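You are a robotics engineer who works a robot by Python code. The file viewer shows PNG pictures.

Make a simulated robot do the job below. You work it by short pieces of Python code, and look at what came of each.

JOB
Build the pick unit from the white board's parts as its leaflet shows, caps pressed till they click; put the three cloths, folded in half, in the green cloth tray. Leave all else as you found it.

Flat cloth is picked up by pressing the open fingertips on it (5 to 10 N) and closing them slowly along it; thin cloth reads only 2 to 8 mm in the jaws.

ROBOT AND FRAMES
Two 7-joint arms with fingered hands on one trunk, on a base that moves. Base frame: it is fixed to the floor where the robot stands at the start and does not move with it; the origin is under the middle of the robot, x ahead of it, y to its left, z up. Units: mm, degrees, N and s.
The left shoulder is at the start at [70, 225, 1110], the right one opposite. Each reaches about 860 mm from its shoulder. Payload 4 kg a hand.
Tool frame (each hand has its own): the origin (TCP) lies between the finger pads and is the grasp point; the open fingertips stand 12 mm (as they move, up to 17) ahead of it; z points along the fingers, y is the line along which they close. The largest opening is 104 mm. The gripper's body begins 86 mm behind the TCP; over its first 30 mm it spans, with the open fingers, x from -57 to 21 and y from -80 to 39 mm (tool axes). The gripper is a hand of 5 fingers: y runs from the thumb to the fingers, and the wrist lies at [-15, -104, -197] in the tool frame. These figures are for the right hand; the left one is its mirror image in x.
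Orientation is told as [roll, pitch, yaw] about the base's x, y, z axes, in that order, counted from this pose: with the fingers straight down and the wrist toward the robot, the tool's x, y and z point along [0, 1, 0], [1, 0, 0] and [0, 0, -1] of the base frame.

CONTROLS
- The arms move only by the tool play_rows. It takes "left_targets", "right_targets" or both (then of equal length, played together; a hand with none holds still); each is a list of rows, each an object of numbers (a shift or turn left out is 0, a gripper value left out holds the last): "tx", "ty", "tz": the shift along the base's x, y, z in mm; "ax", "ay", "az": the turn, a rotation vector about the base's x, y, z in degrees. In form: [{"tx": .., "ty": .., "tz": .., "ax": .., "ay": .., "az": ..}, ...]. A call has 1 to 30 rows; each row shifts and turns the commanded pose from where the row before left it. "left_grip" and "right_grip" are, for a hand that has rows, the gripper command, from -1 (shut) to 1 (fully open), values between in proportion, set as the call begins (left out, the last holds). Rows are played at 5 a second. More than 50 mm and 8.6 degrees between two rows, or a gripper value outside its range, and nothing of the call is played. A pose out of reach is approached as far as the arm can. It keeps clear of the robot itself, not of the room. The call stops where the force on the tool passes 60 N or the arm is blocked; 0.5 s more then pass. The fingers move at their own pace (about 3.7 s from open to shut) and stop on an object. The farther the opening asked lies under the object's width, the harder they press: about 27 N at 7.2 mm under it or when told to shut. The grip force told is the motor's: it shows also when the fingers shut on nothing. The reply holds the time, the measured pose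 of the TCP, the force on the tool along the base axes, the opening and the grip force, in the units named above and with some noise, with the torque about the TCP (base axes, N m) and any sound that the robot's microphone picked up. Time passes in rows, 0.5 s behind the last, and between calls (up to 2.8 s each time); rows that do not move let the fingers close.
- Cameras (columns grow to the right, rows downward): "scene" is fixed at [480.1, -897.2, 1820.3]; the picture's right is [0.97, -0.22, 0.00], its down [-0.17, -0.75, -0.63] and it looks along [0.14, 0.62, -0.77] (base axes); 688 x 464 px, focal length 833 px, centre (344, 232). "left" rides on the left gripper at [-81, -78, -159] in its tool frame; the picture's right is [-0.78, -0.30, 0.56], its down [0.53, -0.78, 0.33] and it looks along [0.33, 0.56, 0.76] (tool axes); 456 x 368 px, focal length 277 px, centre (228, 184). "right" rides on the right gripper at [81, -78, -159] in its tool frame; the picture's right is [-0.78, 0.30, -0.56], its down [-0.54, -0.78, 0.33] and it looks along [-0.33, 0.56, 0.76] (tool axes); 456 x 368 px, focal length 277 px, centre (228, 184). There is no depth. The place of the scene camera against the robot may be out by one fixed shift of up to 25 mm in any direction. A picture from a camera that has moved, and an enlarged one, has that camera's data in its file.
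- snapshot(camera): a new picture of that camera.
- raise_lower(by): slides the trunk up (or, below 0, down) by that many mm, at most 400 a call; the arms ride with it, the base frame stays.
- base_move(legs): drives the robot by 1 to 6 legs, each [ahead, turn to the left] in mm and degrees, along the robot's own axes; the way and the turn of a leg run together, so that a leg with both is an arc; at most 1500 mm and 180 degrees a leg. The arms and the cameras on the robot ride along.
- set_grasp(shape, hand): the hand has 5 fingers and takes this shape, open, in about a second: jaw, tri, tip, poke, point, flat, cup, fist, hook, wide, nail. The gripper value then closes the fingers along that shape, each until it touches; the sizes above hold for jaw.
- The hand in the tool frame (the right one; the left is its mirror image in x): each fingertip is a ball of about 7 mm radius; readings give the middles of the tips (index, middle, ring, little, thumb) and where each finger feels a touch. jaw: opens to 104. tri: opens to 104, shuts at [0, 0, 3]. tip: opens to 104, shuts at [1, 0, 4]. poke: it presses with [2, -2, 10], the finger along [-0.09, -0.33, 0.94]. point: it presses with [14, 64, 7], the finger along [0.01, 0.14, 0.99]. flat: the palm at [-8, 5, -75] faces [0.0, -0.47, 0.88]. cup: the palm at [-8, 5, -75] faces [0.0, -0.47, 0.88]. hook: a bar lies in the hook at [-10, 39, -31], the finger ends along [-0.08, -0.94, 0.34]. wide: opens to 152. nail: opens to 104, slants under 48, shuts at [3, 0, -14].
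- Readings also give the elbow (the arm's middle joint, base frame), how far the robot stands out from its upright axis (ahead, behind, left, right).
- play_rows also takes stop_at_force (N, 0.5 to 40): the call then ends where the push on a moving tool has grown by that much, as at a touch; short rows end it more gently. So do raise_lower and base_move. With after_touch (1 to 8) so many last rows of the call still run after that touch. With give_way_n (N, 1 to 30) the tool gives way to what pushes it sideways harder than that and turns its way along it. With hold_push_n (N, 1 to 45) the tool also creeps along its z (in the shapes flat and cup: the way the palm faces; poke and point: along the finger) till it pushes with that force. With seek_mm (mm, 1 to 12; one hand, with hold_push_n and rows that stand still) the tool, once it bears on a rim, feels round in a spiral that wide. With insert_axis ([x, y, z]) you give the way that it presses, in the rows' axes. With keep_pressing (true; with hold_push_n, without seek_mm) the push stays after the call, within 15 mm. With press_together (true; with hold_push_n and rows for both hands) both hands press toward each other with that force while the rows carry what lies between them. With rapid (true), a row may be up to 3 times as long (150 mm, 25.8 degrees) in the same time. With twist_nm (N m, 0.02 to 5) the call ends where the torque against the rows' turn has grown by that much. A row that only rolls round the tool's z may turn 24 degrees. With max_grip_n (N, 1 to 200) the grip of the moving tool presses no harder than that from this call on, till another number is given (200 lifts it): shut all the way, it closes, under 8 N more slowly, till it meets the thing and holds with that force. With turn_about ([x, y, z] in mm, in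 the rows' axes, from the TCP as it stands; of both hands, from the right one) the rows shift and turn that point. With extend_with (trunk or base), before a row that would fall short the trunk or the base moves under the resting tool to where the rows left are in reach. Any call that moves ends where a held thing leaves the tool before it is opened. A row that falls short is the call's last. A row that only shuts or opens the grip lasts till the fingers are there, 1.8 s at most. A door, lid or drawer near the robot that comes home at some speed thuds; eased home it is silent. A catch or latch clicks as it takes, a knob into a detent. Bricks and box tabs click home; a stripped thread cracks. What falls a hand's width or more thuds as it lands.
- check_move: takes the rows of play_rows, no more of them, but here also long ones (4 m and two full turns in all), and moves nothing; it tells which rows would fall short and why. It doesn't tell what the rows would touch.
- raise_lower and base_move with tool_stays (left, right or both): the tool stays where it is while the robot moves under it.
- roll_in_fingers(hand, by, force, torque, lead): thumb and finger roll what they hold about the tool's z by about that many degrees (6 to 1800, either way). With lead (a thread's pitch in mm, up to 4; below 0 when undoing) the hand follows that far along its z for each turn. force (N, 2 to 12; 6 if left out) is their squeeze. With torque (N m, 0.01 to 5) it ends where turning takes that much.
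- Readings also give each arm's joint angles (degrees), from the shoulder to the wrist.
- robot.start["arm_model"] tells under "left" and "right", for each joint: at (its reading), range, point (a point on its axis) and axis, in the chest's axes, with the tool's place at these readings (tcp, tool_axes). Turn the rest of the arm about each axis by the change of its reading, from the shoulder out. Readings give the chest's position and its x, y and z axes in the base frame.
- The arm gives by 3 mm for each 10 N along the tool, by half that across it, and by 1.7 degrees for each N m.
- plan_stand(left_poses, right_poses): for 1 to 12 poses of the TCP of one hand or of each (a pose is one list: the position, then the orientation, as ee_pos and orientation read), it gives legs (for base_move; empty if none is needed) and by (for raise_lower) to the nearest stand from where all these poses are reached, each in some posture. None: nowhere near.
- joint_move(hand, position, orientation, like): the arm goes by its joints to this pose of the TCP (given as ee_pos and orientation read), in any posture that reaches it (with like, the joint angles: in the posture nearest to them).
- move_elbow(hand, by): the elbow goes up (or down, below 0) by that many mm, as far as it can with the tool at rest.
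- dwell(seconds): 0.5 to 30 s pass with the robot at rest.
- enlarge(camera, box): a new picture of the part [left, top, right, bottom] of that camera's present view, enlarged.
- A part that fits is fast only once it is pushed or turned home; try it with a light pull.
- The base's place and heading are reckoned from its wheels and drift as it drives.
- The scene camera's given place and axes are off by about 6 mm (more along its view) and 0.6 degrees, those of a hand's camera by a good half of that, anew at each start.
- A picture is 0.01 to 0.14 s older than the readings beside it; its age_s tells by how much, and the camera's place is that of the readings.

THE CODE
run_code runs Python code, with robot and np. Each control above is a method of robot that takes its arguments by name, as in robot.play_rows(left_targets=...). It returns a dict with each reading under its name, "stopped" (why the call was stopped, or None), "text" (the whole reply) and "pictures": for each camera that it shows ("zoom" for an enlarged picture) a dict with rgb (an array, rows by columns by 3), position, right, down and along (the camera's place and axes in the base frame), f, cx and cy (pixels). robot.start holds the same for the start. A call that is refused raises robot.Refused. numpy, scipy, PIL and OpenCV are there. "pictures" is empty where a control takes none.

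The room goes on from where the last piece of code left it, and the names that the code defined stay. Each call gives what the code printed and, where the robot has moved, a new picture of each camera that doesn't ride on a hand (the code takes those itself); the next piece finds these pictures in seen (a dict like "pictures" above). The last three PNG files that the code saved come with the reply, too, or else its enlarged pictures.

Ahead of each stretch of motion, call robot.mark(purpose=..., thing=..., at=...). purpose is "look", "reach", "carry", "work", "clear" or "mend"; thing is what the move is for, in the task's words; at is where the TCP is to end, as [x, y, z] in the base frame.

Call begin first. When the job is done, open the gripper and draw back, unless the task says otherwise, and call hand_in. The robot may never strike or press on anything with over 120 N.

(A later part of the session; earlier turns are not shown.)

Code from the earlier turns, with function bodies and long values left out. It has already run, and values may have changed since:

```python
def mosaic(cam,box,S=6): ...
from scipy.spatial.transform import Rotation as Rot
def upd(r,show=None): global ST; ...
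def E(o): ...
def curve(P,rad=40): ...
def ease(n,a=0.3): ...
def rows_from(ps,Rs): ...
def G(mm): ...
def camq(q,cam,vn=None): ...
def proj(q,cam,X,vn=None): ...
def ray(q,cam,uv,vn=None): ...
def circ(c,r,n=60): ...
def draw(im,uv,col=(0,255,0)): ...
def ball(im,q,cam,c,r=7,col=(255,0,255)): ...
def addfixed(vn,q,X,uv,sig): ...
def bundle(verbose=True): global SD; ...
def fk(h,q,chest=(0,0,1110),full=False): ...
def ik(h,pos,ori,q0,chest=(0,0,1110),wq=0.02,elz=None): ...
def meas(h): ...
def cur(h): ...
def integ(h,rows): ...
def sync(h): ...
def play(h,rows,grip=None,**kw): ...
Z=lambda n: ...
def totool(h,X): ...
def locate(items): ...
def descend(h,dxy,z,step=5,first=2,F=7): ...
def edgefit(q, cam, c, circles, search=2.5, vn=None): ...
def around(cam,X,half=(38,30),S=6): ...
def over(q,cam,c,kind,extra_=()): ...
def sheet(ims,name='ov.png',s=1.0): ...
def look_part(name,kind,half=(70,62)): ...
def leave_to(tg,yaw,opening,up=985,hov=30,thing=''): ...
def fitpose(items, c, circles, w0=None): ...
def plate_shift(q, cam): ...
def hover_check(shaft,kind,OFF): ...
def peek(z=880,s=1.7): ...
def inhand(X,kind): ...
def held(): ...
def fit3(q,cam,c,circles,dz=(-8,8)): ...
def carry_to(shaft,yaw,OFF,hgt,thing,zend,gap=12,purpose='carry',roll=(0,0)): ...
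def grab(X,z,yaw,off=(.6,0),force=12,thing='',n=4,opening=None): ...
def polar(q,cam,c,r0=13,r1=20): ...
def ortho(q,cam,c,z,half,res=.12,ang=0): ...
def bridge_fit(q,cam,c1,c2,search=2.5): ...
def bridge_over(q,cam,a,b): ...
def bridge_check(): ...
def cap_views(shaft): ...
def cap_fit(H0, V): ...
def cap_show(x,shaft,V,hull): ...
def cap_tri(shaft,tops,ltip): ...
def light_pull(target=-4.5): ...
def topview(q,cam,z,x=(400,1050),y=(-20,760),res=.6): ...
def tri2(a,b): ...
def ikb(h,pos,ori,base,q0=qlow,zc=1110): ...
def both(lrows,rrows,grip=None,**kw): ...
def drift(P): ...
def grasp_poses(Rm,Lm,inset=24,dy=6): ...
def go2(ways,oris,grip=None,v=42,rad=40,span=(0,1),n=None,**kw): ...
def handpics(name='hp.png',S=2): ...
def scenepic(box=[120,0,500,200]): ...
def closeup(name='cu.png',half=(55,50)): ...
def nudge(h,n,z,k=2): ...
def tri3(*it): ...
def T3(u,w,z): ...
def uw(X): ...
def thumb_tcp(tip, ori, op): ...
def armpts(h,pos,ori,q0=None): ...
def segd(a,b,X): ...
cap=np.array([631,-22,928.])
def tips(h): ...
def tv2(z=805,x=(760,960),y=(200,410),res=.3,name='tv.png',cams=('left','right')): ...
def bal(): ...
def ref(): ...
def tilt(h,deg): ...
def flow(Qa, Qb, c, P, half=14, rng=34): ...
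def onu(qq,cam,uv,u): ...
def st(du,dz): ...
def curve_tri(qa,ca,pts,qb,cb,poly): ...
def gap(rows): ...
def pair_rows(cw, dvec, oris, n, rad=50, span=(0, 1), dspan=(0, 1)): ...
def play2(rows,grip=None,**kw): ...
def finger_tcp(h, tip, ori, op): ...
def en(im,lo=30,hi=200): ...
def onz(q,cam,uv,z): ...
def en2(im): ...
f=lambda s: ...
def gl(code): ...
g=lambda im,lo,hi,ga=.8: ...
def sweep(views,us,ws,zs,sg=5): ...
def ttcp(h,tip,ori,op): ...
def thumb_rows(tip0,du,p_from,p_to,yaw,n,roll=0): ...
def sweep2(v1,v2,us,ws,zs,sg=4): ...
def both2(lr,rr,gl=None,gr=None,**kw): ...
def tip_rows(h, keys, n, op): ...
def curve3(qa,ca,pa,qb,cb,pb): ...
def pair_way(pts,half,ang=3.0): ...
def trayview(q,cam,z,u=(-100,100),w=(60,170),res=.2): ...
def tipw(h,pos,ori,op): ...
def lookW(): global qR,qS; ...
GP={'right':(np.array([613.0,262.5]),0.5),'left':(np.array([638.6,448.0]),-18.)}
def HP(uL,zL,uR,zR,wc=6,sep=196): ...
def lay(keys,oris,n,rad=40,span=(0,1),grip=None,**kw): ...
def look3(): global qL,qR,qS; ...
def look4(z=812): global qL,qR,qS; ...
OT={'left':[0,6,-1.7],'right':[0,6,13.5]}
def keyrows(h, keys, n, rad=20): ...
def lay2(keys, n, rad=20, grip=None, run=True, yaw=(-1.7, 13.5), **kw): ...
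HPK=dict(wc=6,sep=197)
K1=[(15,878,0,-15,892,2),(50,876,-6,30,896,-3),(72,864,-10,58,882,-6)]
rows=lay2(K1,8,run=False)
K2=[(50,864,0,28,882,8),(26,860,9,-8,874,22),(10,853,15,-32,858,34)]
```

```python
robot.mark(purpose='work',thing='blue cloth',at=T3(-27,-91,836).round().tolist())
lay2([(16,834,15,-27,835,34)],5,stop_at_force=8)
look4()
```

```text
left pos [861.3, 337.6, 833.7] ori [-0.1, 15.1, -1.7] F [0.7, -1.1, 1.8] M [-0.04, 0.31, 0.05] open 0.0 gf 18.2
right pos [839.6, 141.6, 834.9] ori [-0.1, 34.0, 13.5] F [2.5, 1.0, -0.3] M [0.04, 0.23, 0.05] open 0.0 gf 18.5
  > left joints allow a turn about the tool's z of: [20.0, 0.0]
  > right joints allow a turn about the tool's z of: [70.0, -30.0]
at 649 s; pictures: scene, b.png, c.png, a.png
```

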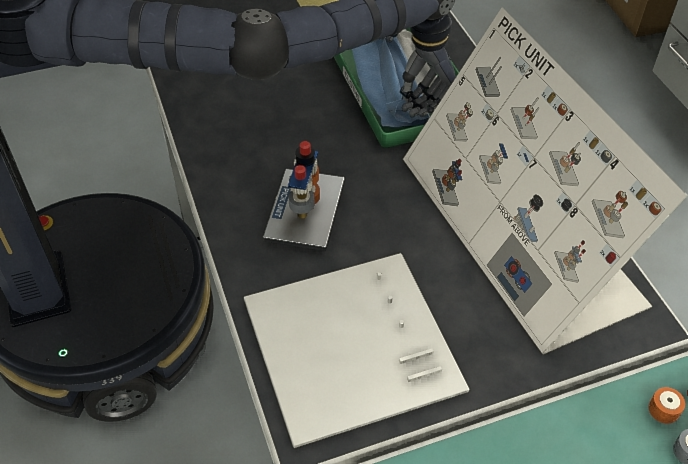

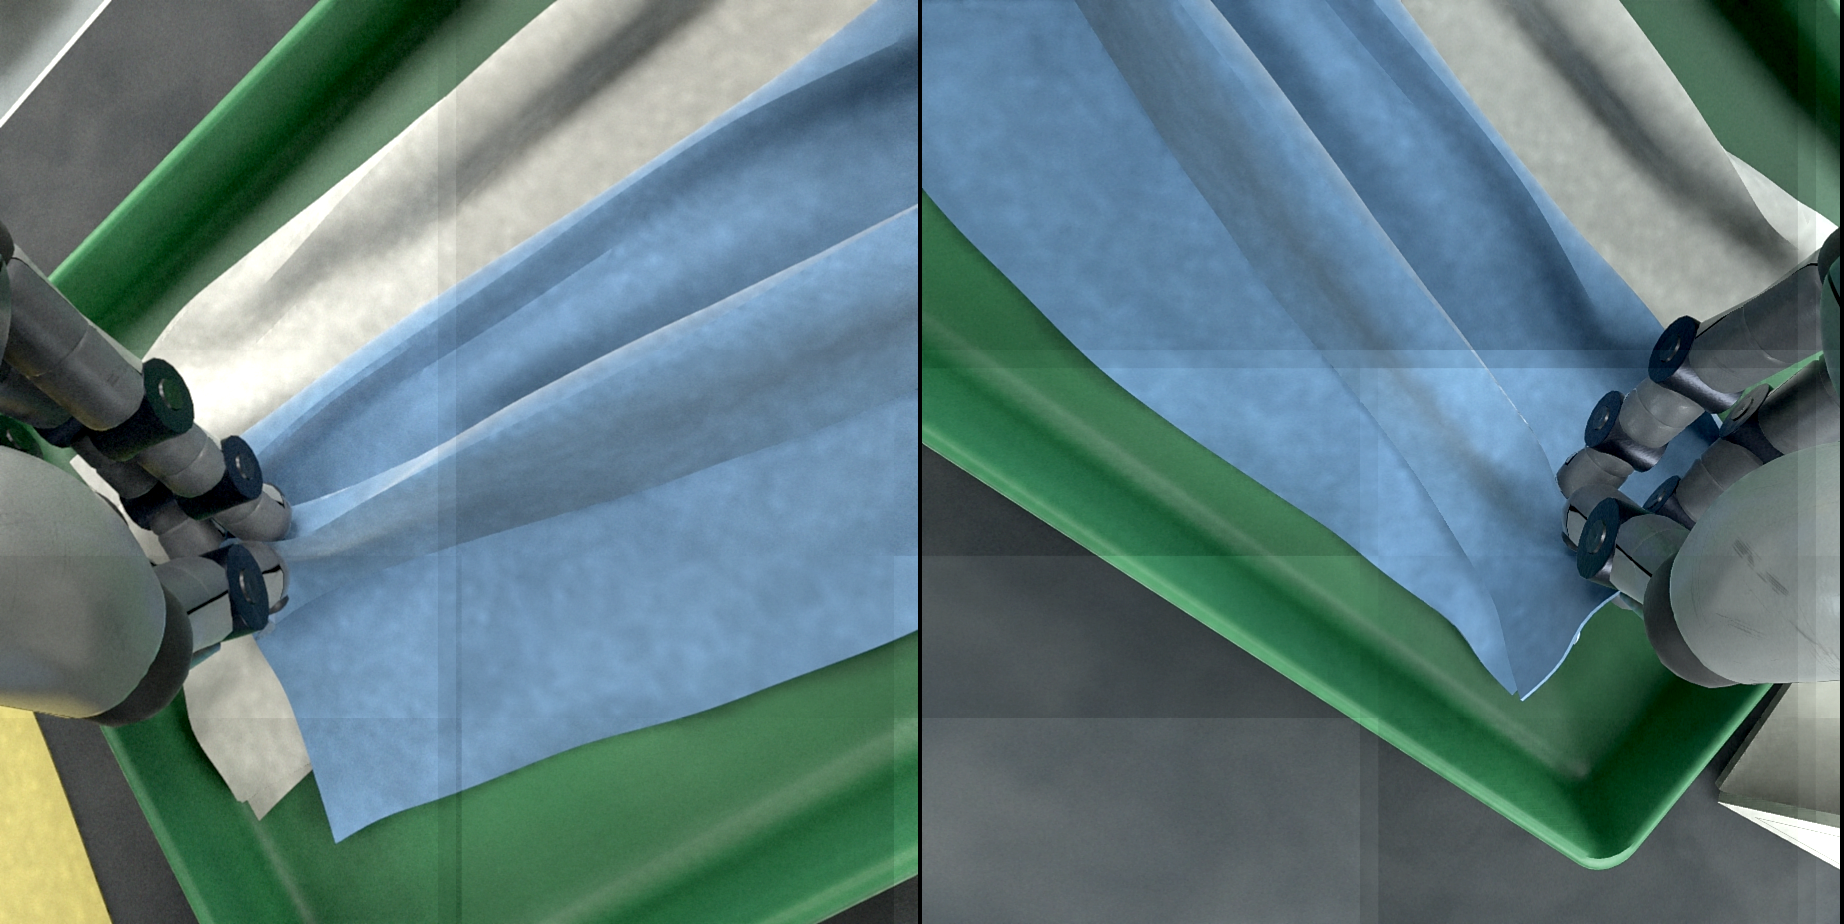

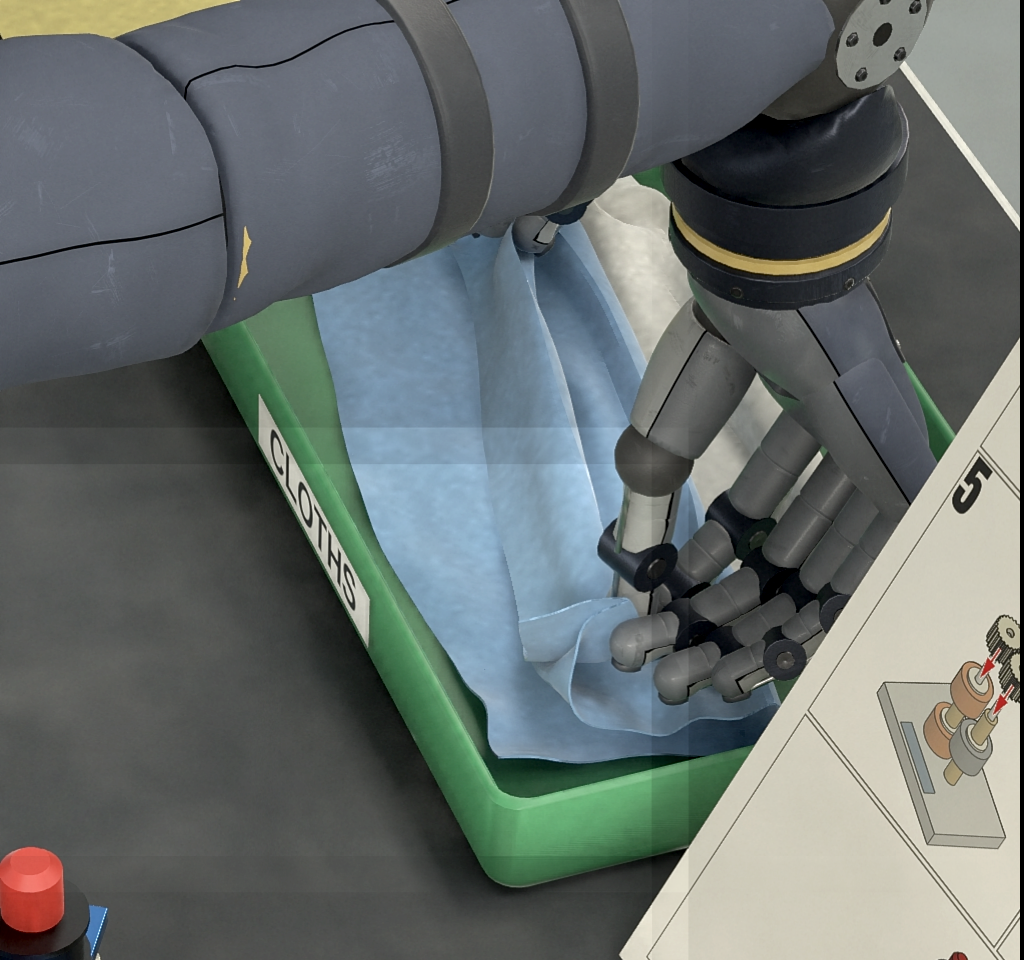

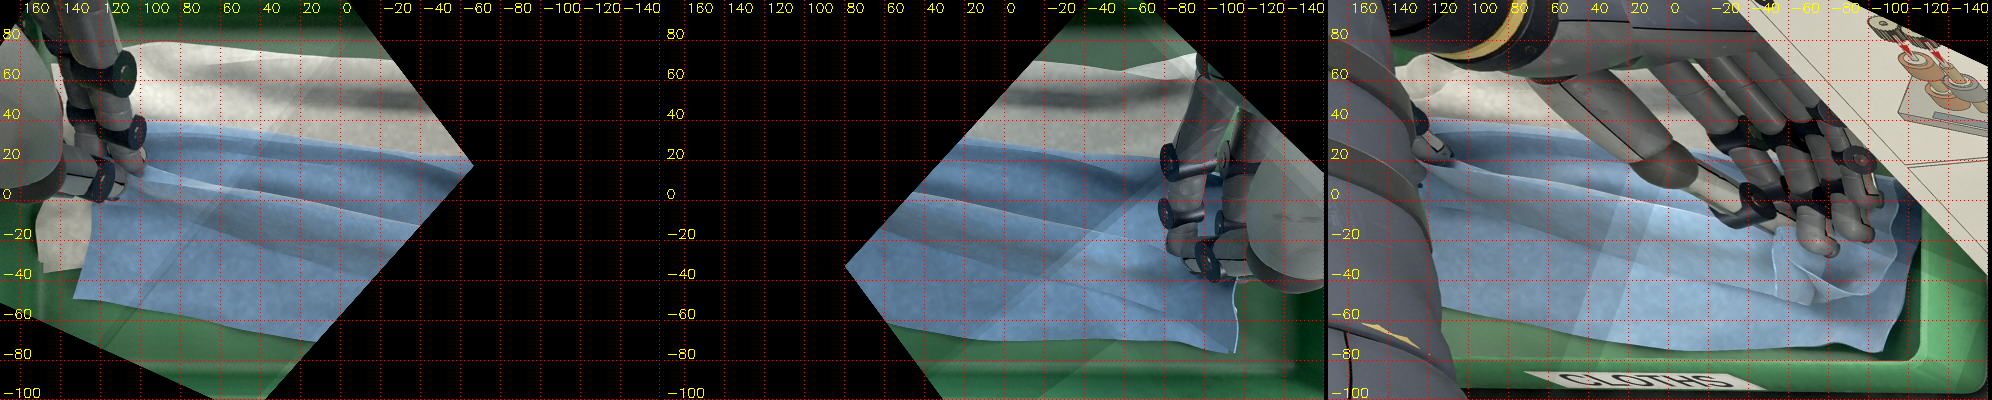

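```python
robot.mark(purpose='work',thing='blue cloth',at=T3(-38,-91,830).round().tolist())
HPK=dict(wc=7,sep=197)
lay2([(12,829,15,-29,831,32),(-28,829,12,-39,830,20)],8,rad=5,stop_at_force=8)
look4()
```

```text
left pos [817.4, 336.4, 828.8] ori [0.2, 12.1, -1.5] F [1.0, -1.4, 1.0] M [0.3, 0.26, -0.03] open 0.0 gf 17.9
right pos [827.9, 139.6, 829.7] ori [0.0, 20.0, 13.8] F [0.4, 0.9, 1.7] M [0.0, 0.03, -0.03] open 0.0 gf 18.0
  > left joints allow a turn about the tool's z of: [60.0, -40.0]
  > right joints allow a turn about the tool's z of: [100.0, -60.0]
at 651 s; pictures: scene, b.png, c.png, a.png
```

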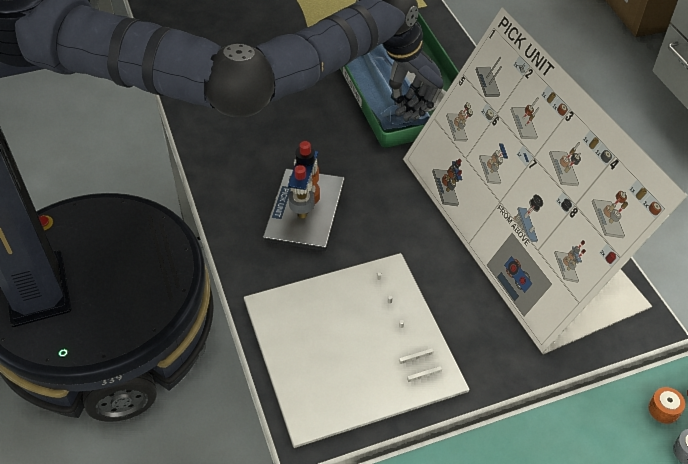

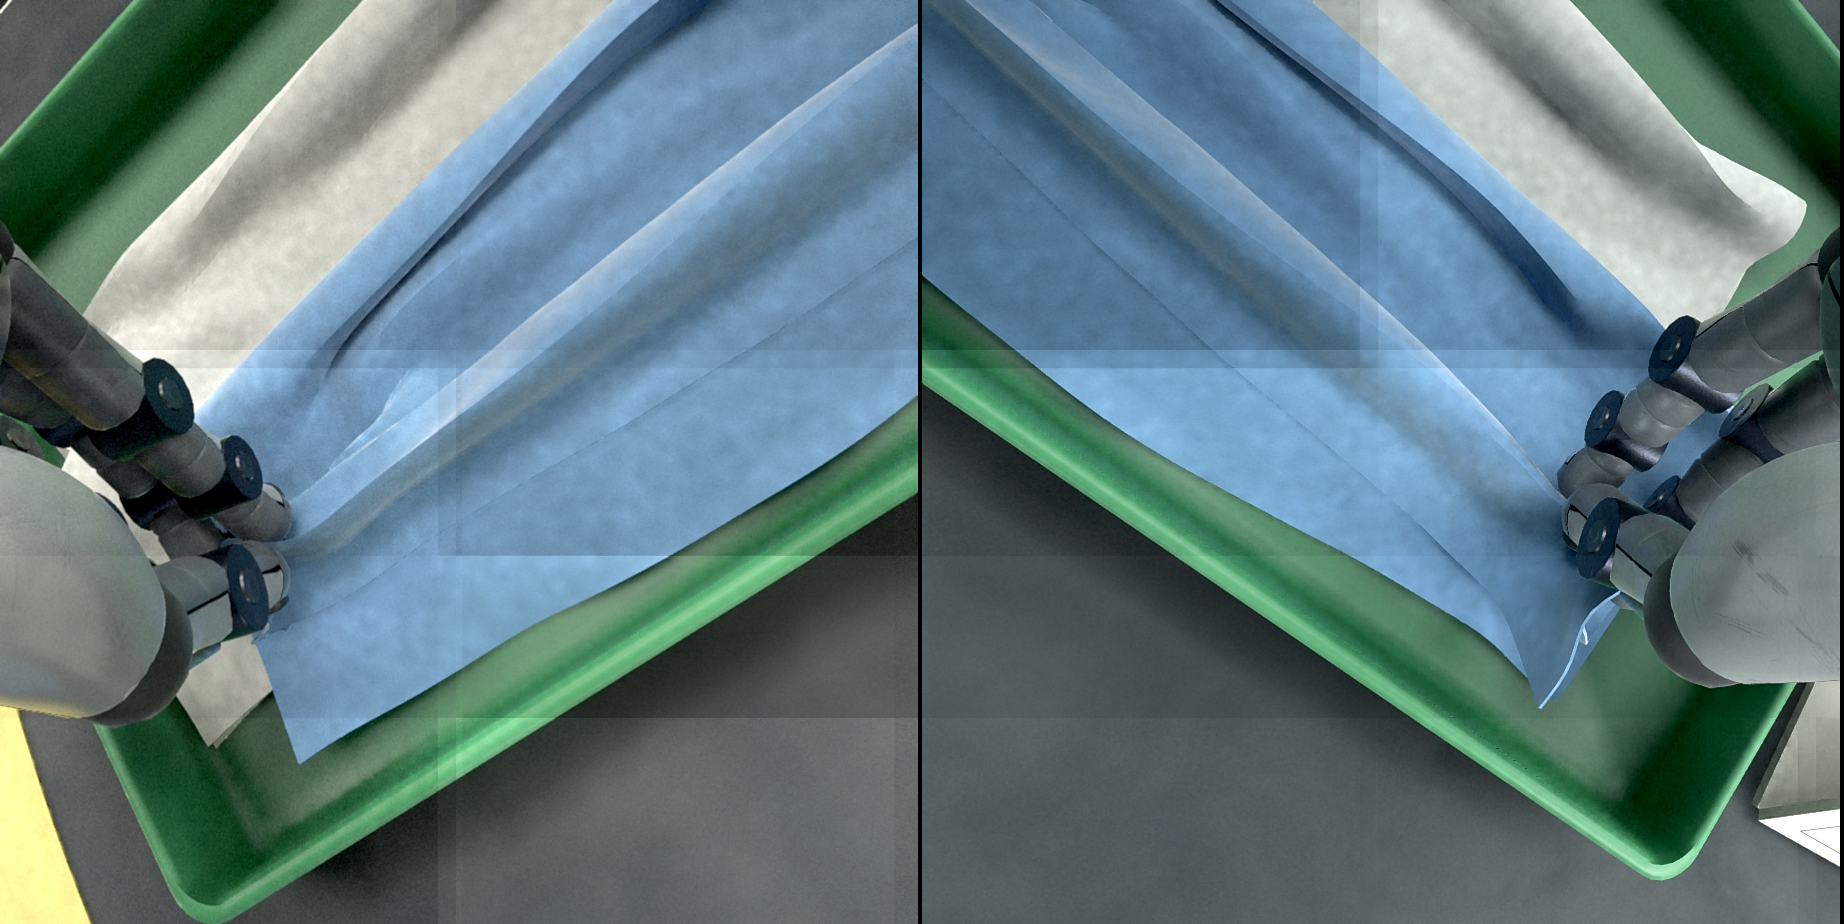

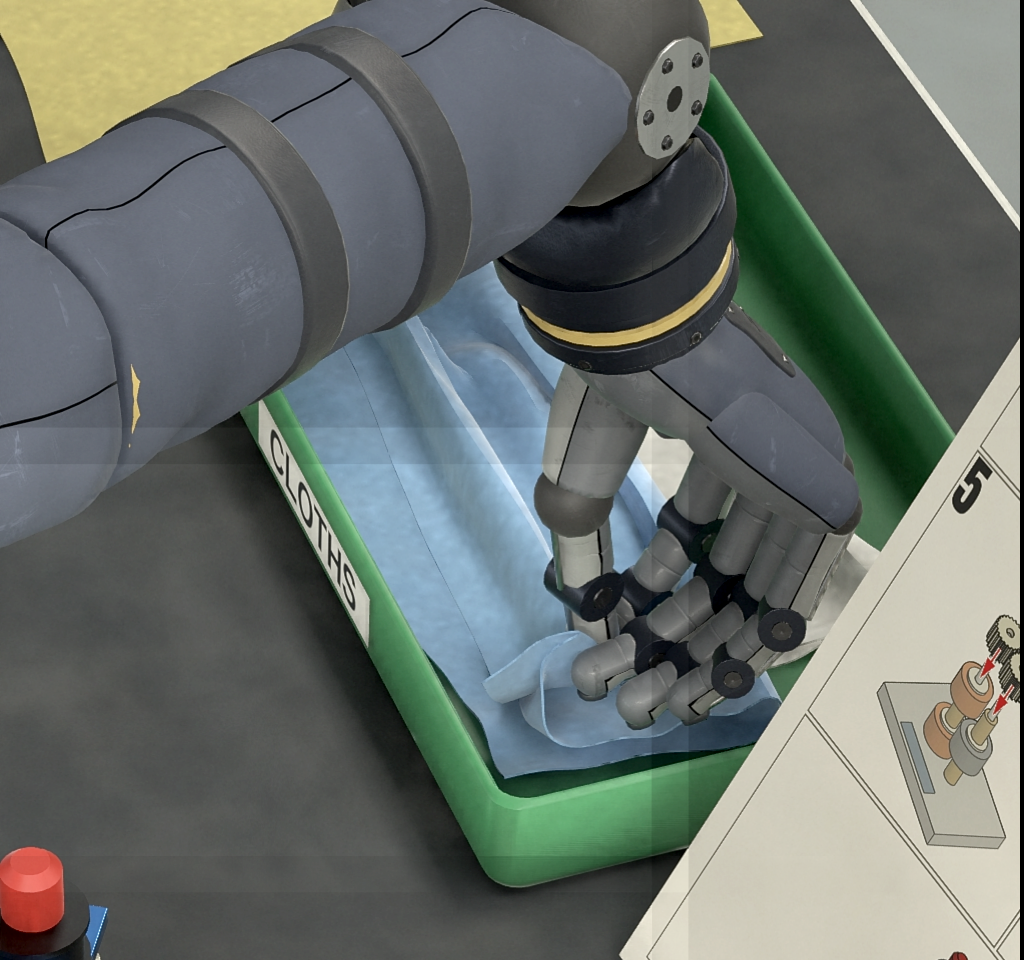

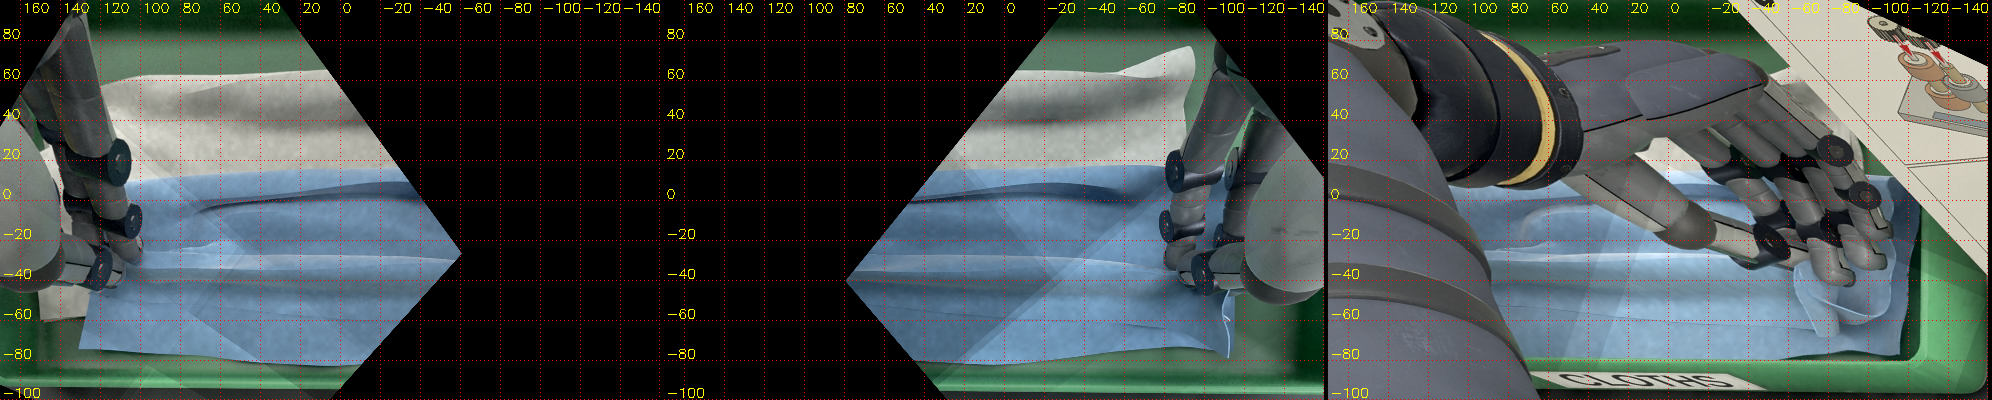

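```python
robot.mark(purpose='work',thing='blue cloth',at=T3(-45,-91,833).round().tolist())
lay2([(-29,837,12,-40,835,18),(-51,836,8,-46,834,8)],6,rad=5,stop_at_force=8)
look4()
for h in GP: print([np.r_[uw(x),x[2]].tolist() for x in tips(h)])
```

```text
left pos [793.9, 333.1, 836.0] ori [-0.2, 7.9, -1.8] F [0.5, -1.9, 0.9] M [0.14, 0.13, 0.03] open 0.0 gf 18.0
right pos [821.0, 138.2, 834.9] ori [0.3, 8.1, 13.4] F [1.9, 1.6, 0.1] M [-0.22, 0.2, -0.13] open 0.0 gf 18.0
  > left joints allow a turn about the tool's z of: [80.0, -50.0]
  > right joints allow a turn about the tool's z of: [130.0, -90.0]
[[-36.2, -82.9, 828.8], [-49.2, -103.1, 833.2], [-42.1, -118.4, 834.4], [-37.5, -133.7, 846.6], [-44.2, -87.2, 835.7]]
[[-52.2, 98.9, 832.2], [-50.5, 115.6, 833.1], [-48.0, 131.8, 835.1], [-41.4, 145.7, 847.5], [-61.8, 107.2, 834.4]]
at 653 s; pictures: scene, b.png, c.png, a.png
```

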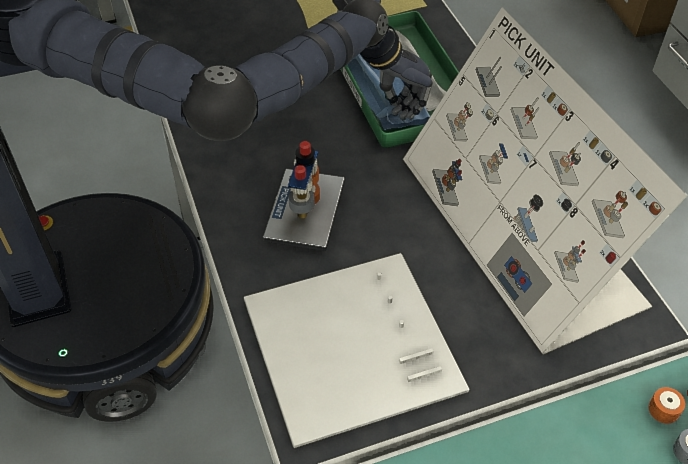

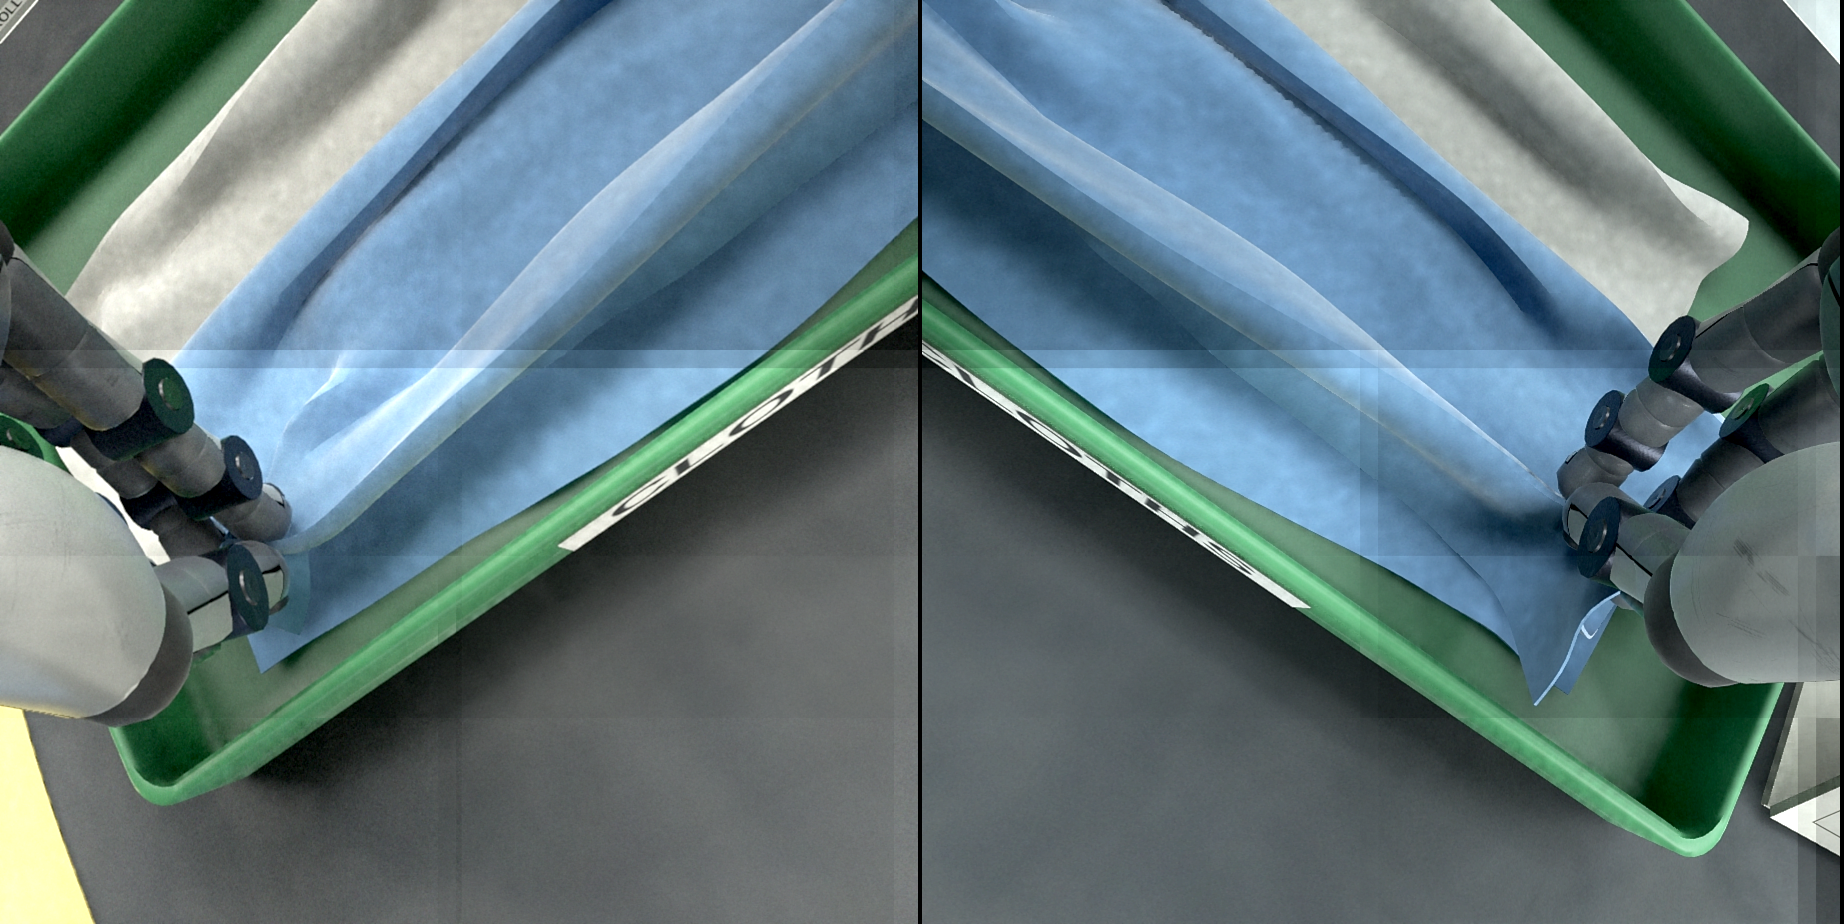

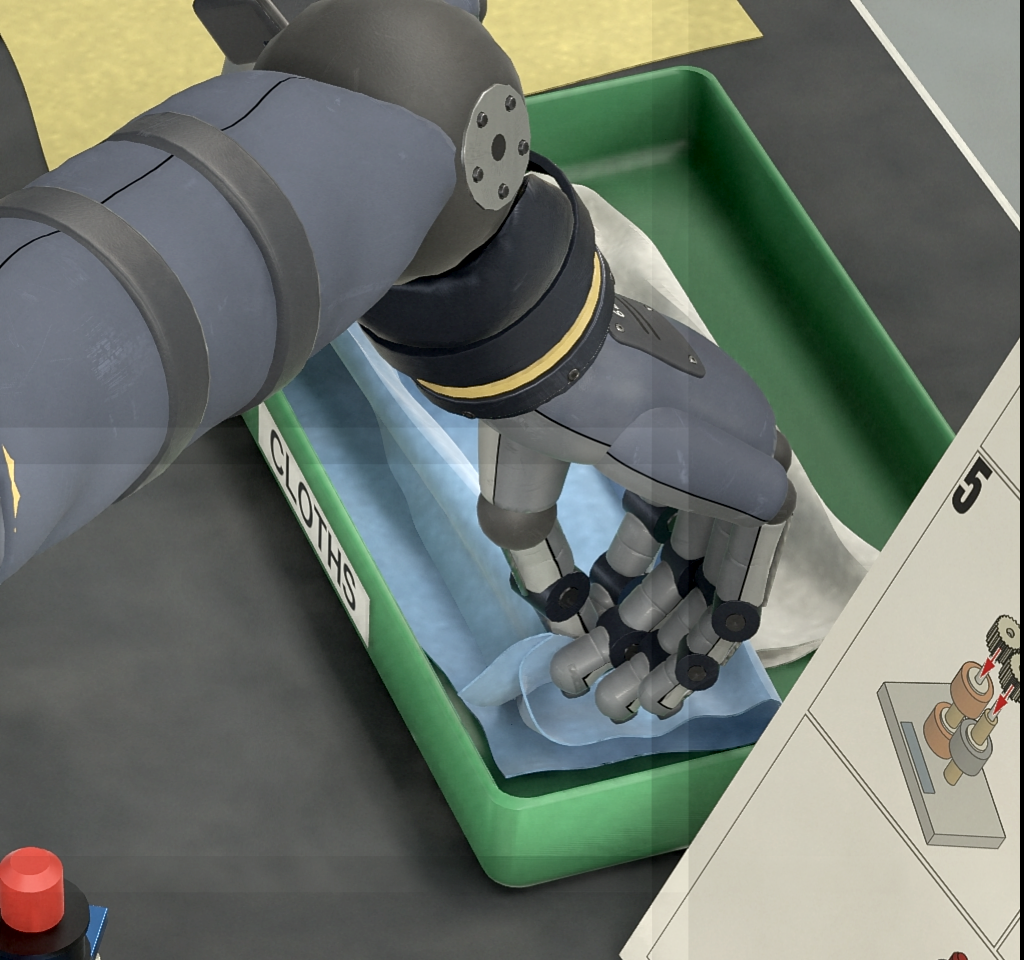

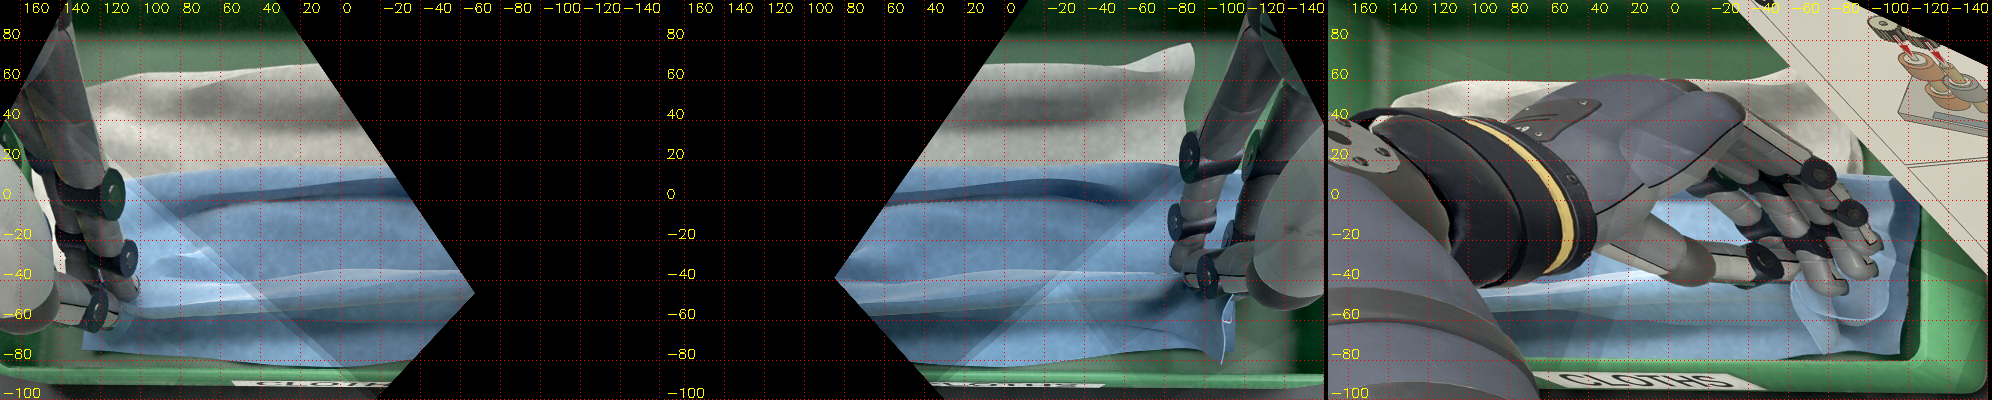

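```python
print('table edge',onz(seen['scene'],'scene',(152,70),803).round(),onz(seen['scene'],'scene',(170,130),803).round())
def lay3(keys,n,rad=30,grip=None,run=True,yaw=(-1.7,13.5),sep=197,**kw):
    # keys: (wc,uL,zL,pitchL,uR,zR,pitchR)
    rows={}
    for i,h in enumerate(('left','right')):
        rows[h]=keyrows(h,[(HP(k[1],k[2],k[4],k[5],wc=k[0],sep=sep)[h],[0,k[3+3*i],yaw[i]]) for k in keys],n,rad)
    if not run: return rows
    return play2(rows,grip,**kw)
KA=[(7,-40,890,0,-36,895,0),(7,-22,970,-8,-20,985,-8),(7,-25,1028,-10,-22,1048,-10),(12,-90,1005,-6,-92,1026,-6),(25,-148,980,0,-152,1000,0),(36,-195,942,10,-203,960,10),(43,-250,888,20,-262,900,20),(45,-302,834,30,-322,834,30)]
rows=lay3(KA,24,run=False);print(robot.check_move(left_targets=rows['left'],right_targets=rows['right'])['text'][:300])
print([round(np.linalg.norm([r.get(k,0) for k in('tx','ty','tz')])) for r in rows['right']])
q0=None
for k in KA:
    q0,e,P=armpts('right',HP(k[1],k[2],k[4],k[5],wc=k[0],sep=197)['right'],[0,k[6],13.5],q0);print(q0.round(),round(e,1),round(segd(P[3],P[5],cap)),P[3].round())
```

```text
table edge [414. 376. 803.] [430. 204. 803.]
every row is in reach
left fingertips at the last pose, as now bent (base frame): [[539.0, 336.0, 830.0], [539.0, 353.0, 832.0], [541.0, 370.0, 834.0], [549.0, 385.0, 844.0], [529.0, 343.0, 837.0]]
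right fingertips at the last pose, as now bent (base frame): [[548.0, 154.0, 824.0], [540.0, 133.0, 83
[2, 7, 12, 17, 22, 26, 31, 34, 34, 30, 34, 34, 34, 34, 34, 34, 34, 31, 26, 22, 17, 12, 7, 2]
[ 91.  55. -94.  93.  69. -55.  38.] 0.0 176 [ 496. -100. 1112.]
[ 97.  56. -91.  94.  69. -57.  37.] 0.0 225 [ 489. -106. 1136.]
[103.  56. -88.  94.  73. -62.  35.] 0.0 260 [ 487. -105. 1156.]
[103.  63. -88. 108.  73. -67.  41.] 0.0 263 [ 454. -132. 1149.]
[104.  67. -89. 118.  75. -73.  47.] 0.0 264 [ 438. -144. 1145.]
[102.  67. -92. 123.  79. -78.  50.] 0.0 254 [ 438. -145. 1140.]
[ 97.  68. -96. 129.  79. -79.  55.] 0.0 228 [ 434. -148. 1126.]
[  90.   68. -102.  132.   76.  -78.   58.] 0.0 196 [ 433. -149. 1106.]
at 653 s; pictures: scene
```

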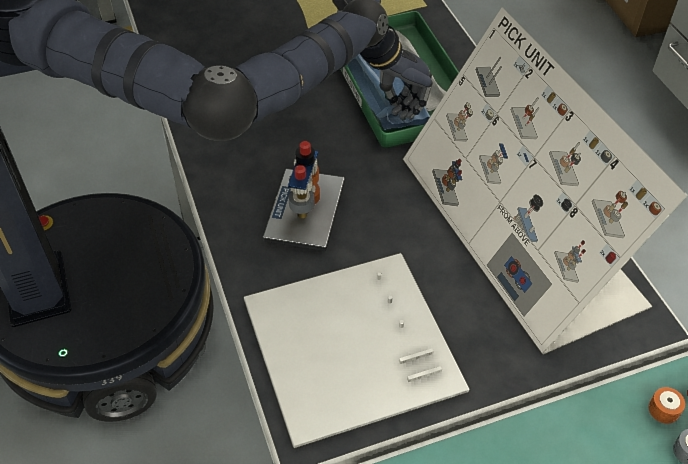

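```python
robot.mark(purpose='mend',thing='blue cloth',at=T3(-22,-91,1048).round().tolist())
lay3(KA[:3],10)
look3()
```

```text
left pos [820.0, 335.4, 1028.5] ori [-0.1, -9.9, -1.9] F [1.5, -0.6, -1.2] M [0.01, -0.08, 0.02] open 0.0 gf 17.8
right pos [844.6, 140.3, 1047.3] ori [-0.2, -9.8, 13.6] F [0.2, 0.9, -0.2] M [-0.05, -0.01, -0.09] open 0.0 gf 17.6
  > left joints allow a turn about the tool's z of: [100.0, -60.0]
  > right joints allow a turn about the tool's z of: [150.0, -110.0]
at 658 s; pictures: scene, b.png, c.png
```

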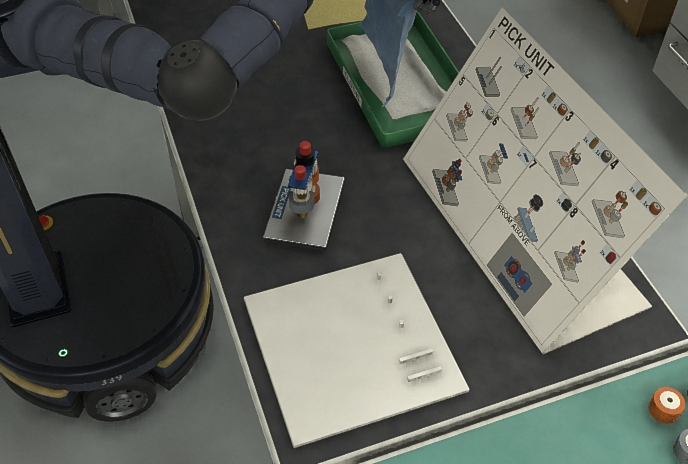

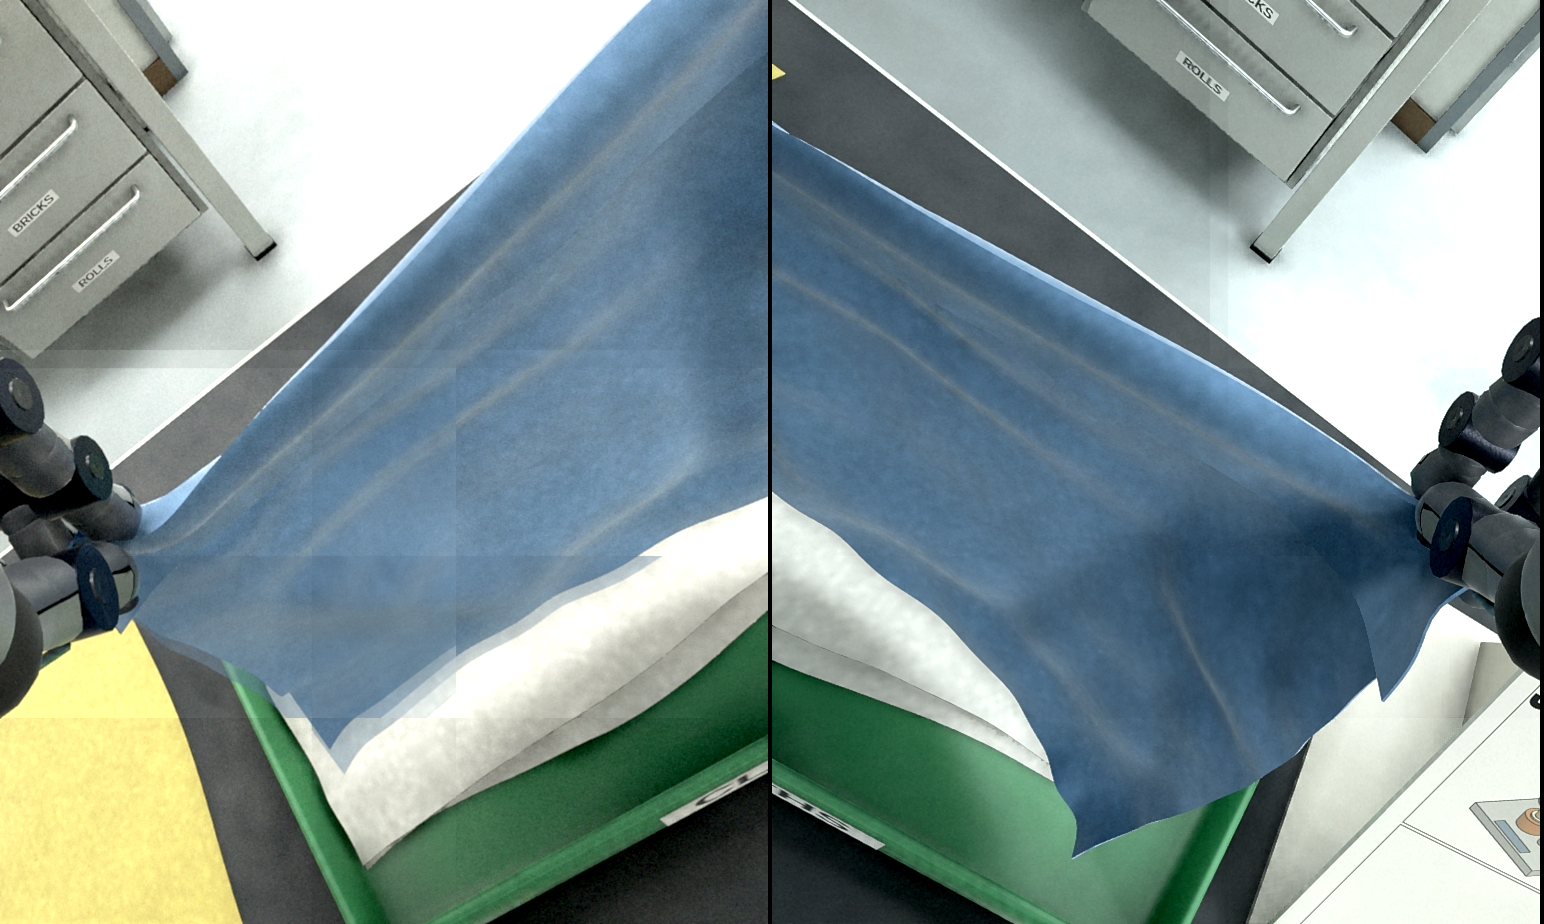

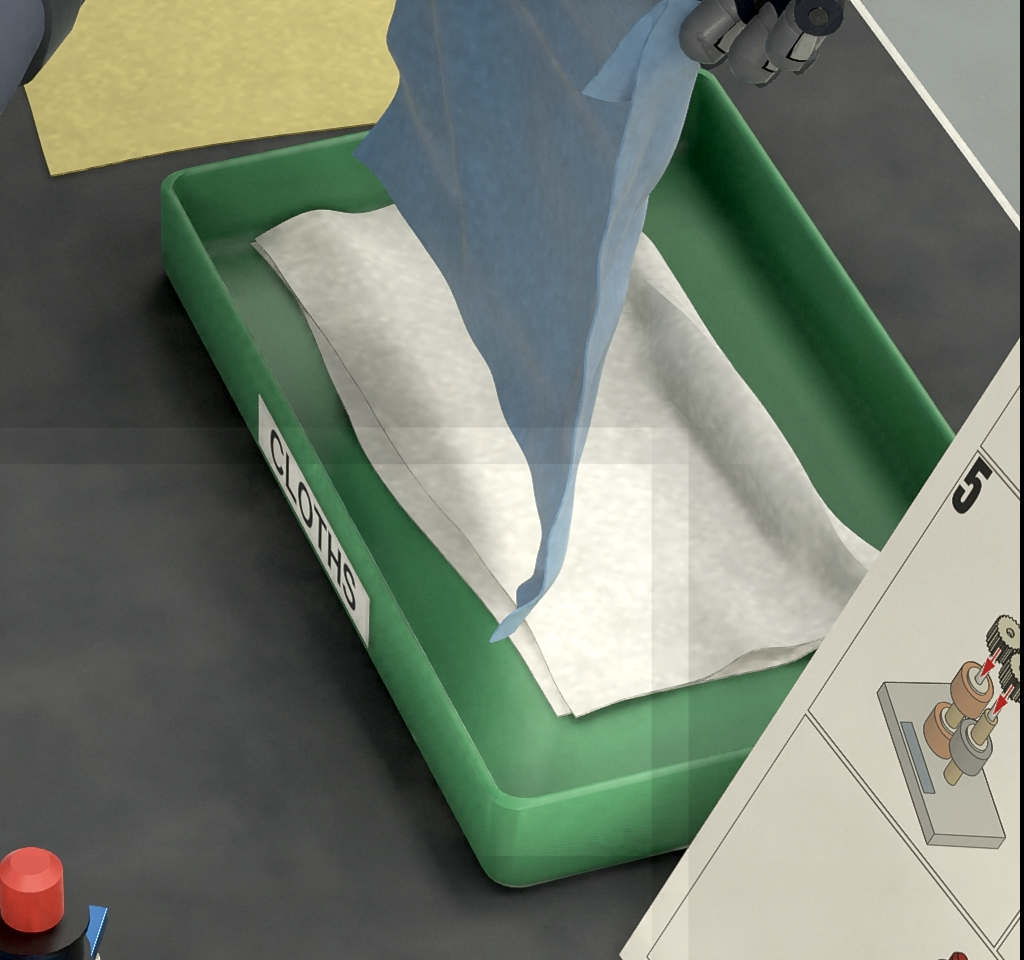

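```python
KB=[(7,-32,998,-9,-30,1018,-9),(12,-90,994,-6,-92,1014,-6),(25,-148,978,0,-152,998,0),(36,-195,942,10,-203,960,10),(43,-250,888,20,-262,900,20),(45,-302,834,30,-322,834,30)]
robot.mark(purpose='mend',thing='blue cloth',at=T3(-322,-53,834).round().tolist())
lay3(KB,19,rad=20)
handpics()
qS=mosaic('scene',[170,20,370,170],S=6);sheet([g(qS['rgb'],10,200)],'c.png')
```

```text
left pos [541.1, 342.6, 834.0] ori [0.3, 29.9, -1.6] F [0.2, -2.7, 1.3] M [0.36, 0.08, -0.08] open 0.0 gf 18.0
right pos [542.2, 146.1, 833.6] ori [-0.1, 29.5, 13.3] F [0.6, 1.9, -0.3] M [-0.08, -0.05, -0.09] open 0.0 gf 17.6
  > left joints allow a turn about the tool's z of: [200.0, -120.0]
  > right joints allow a turn about the tool's z of: [130.0, -220.0]
at 662 s; pictures: scene, hp.png, c.png
```

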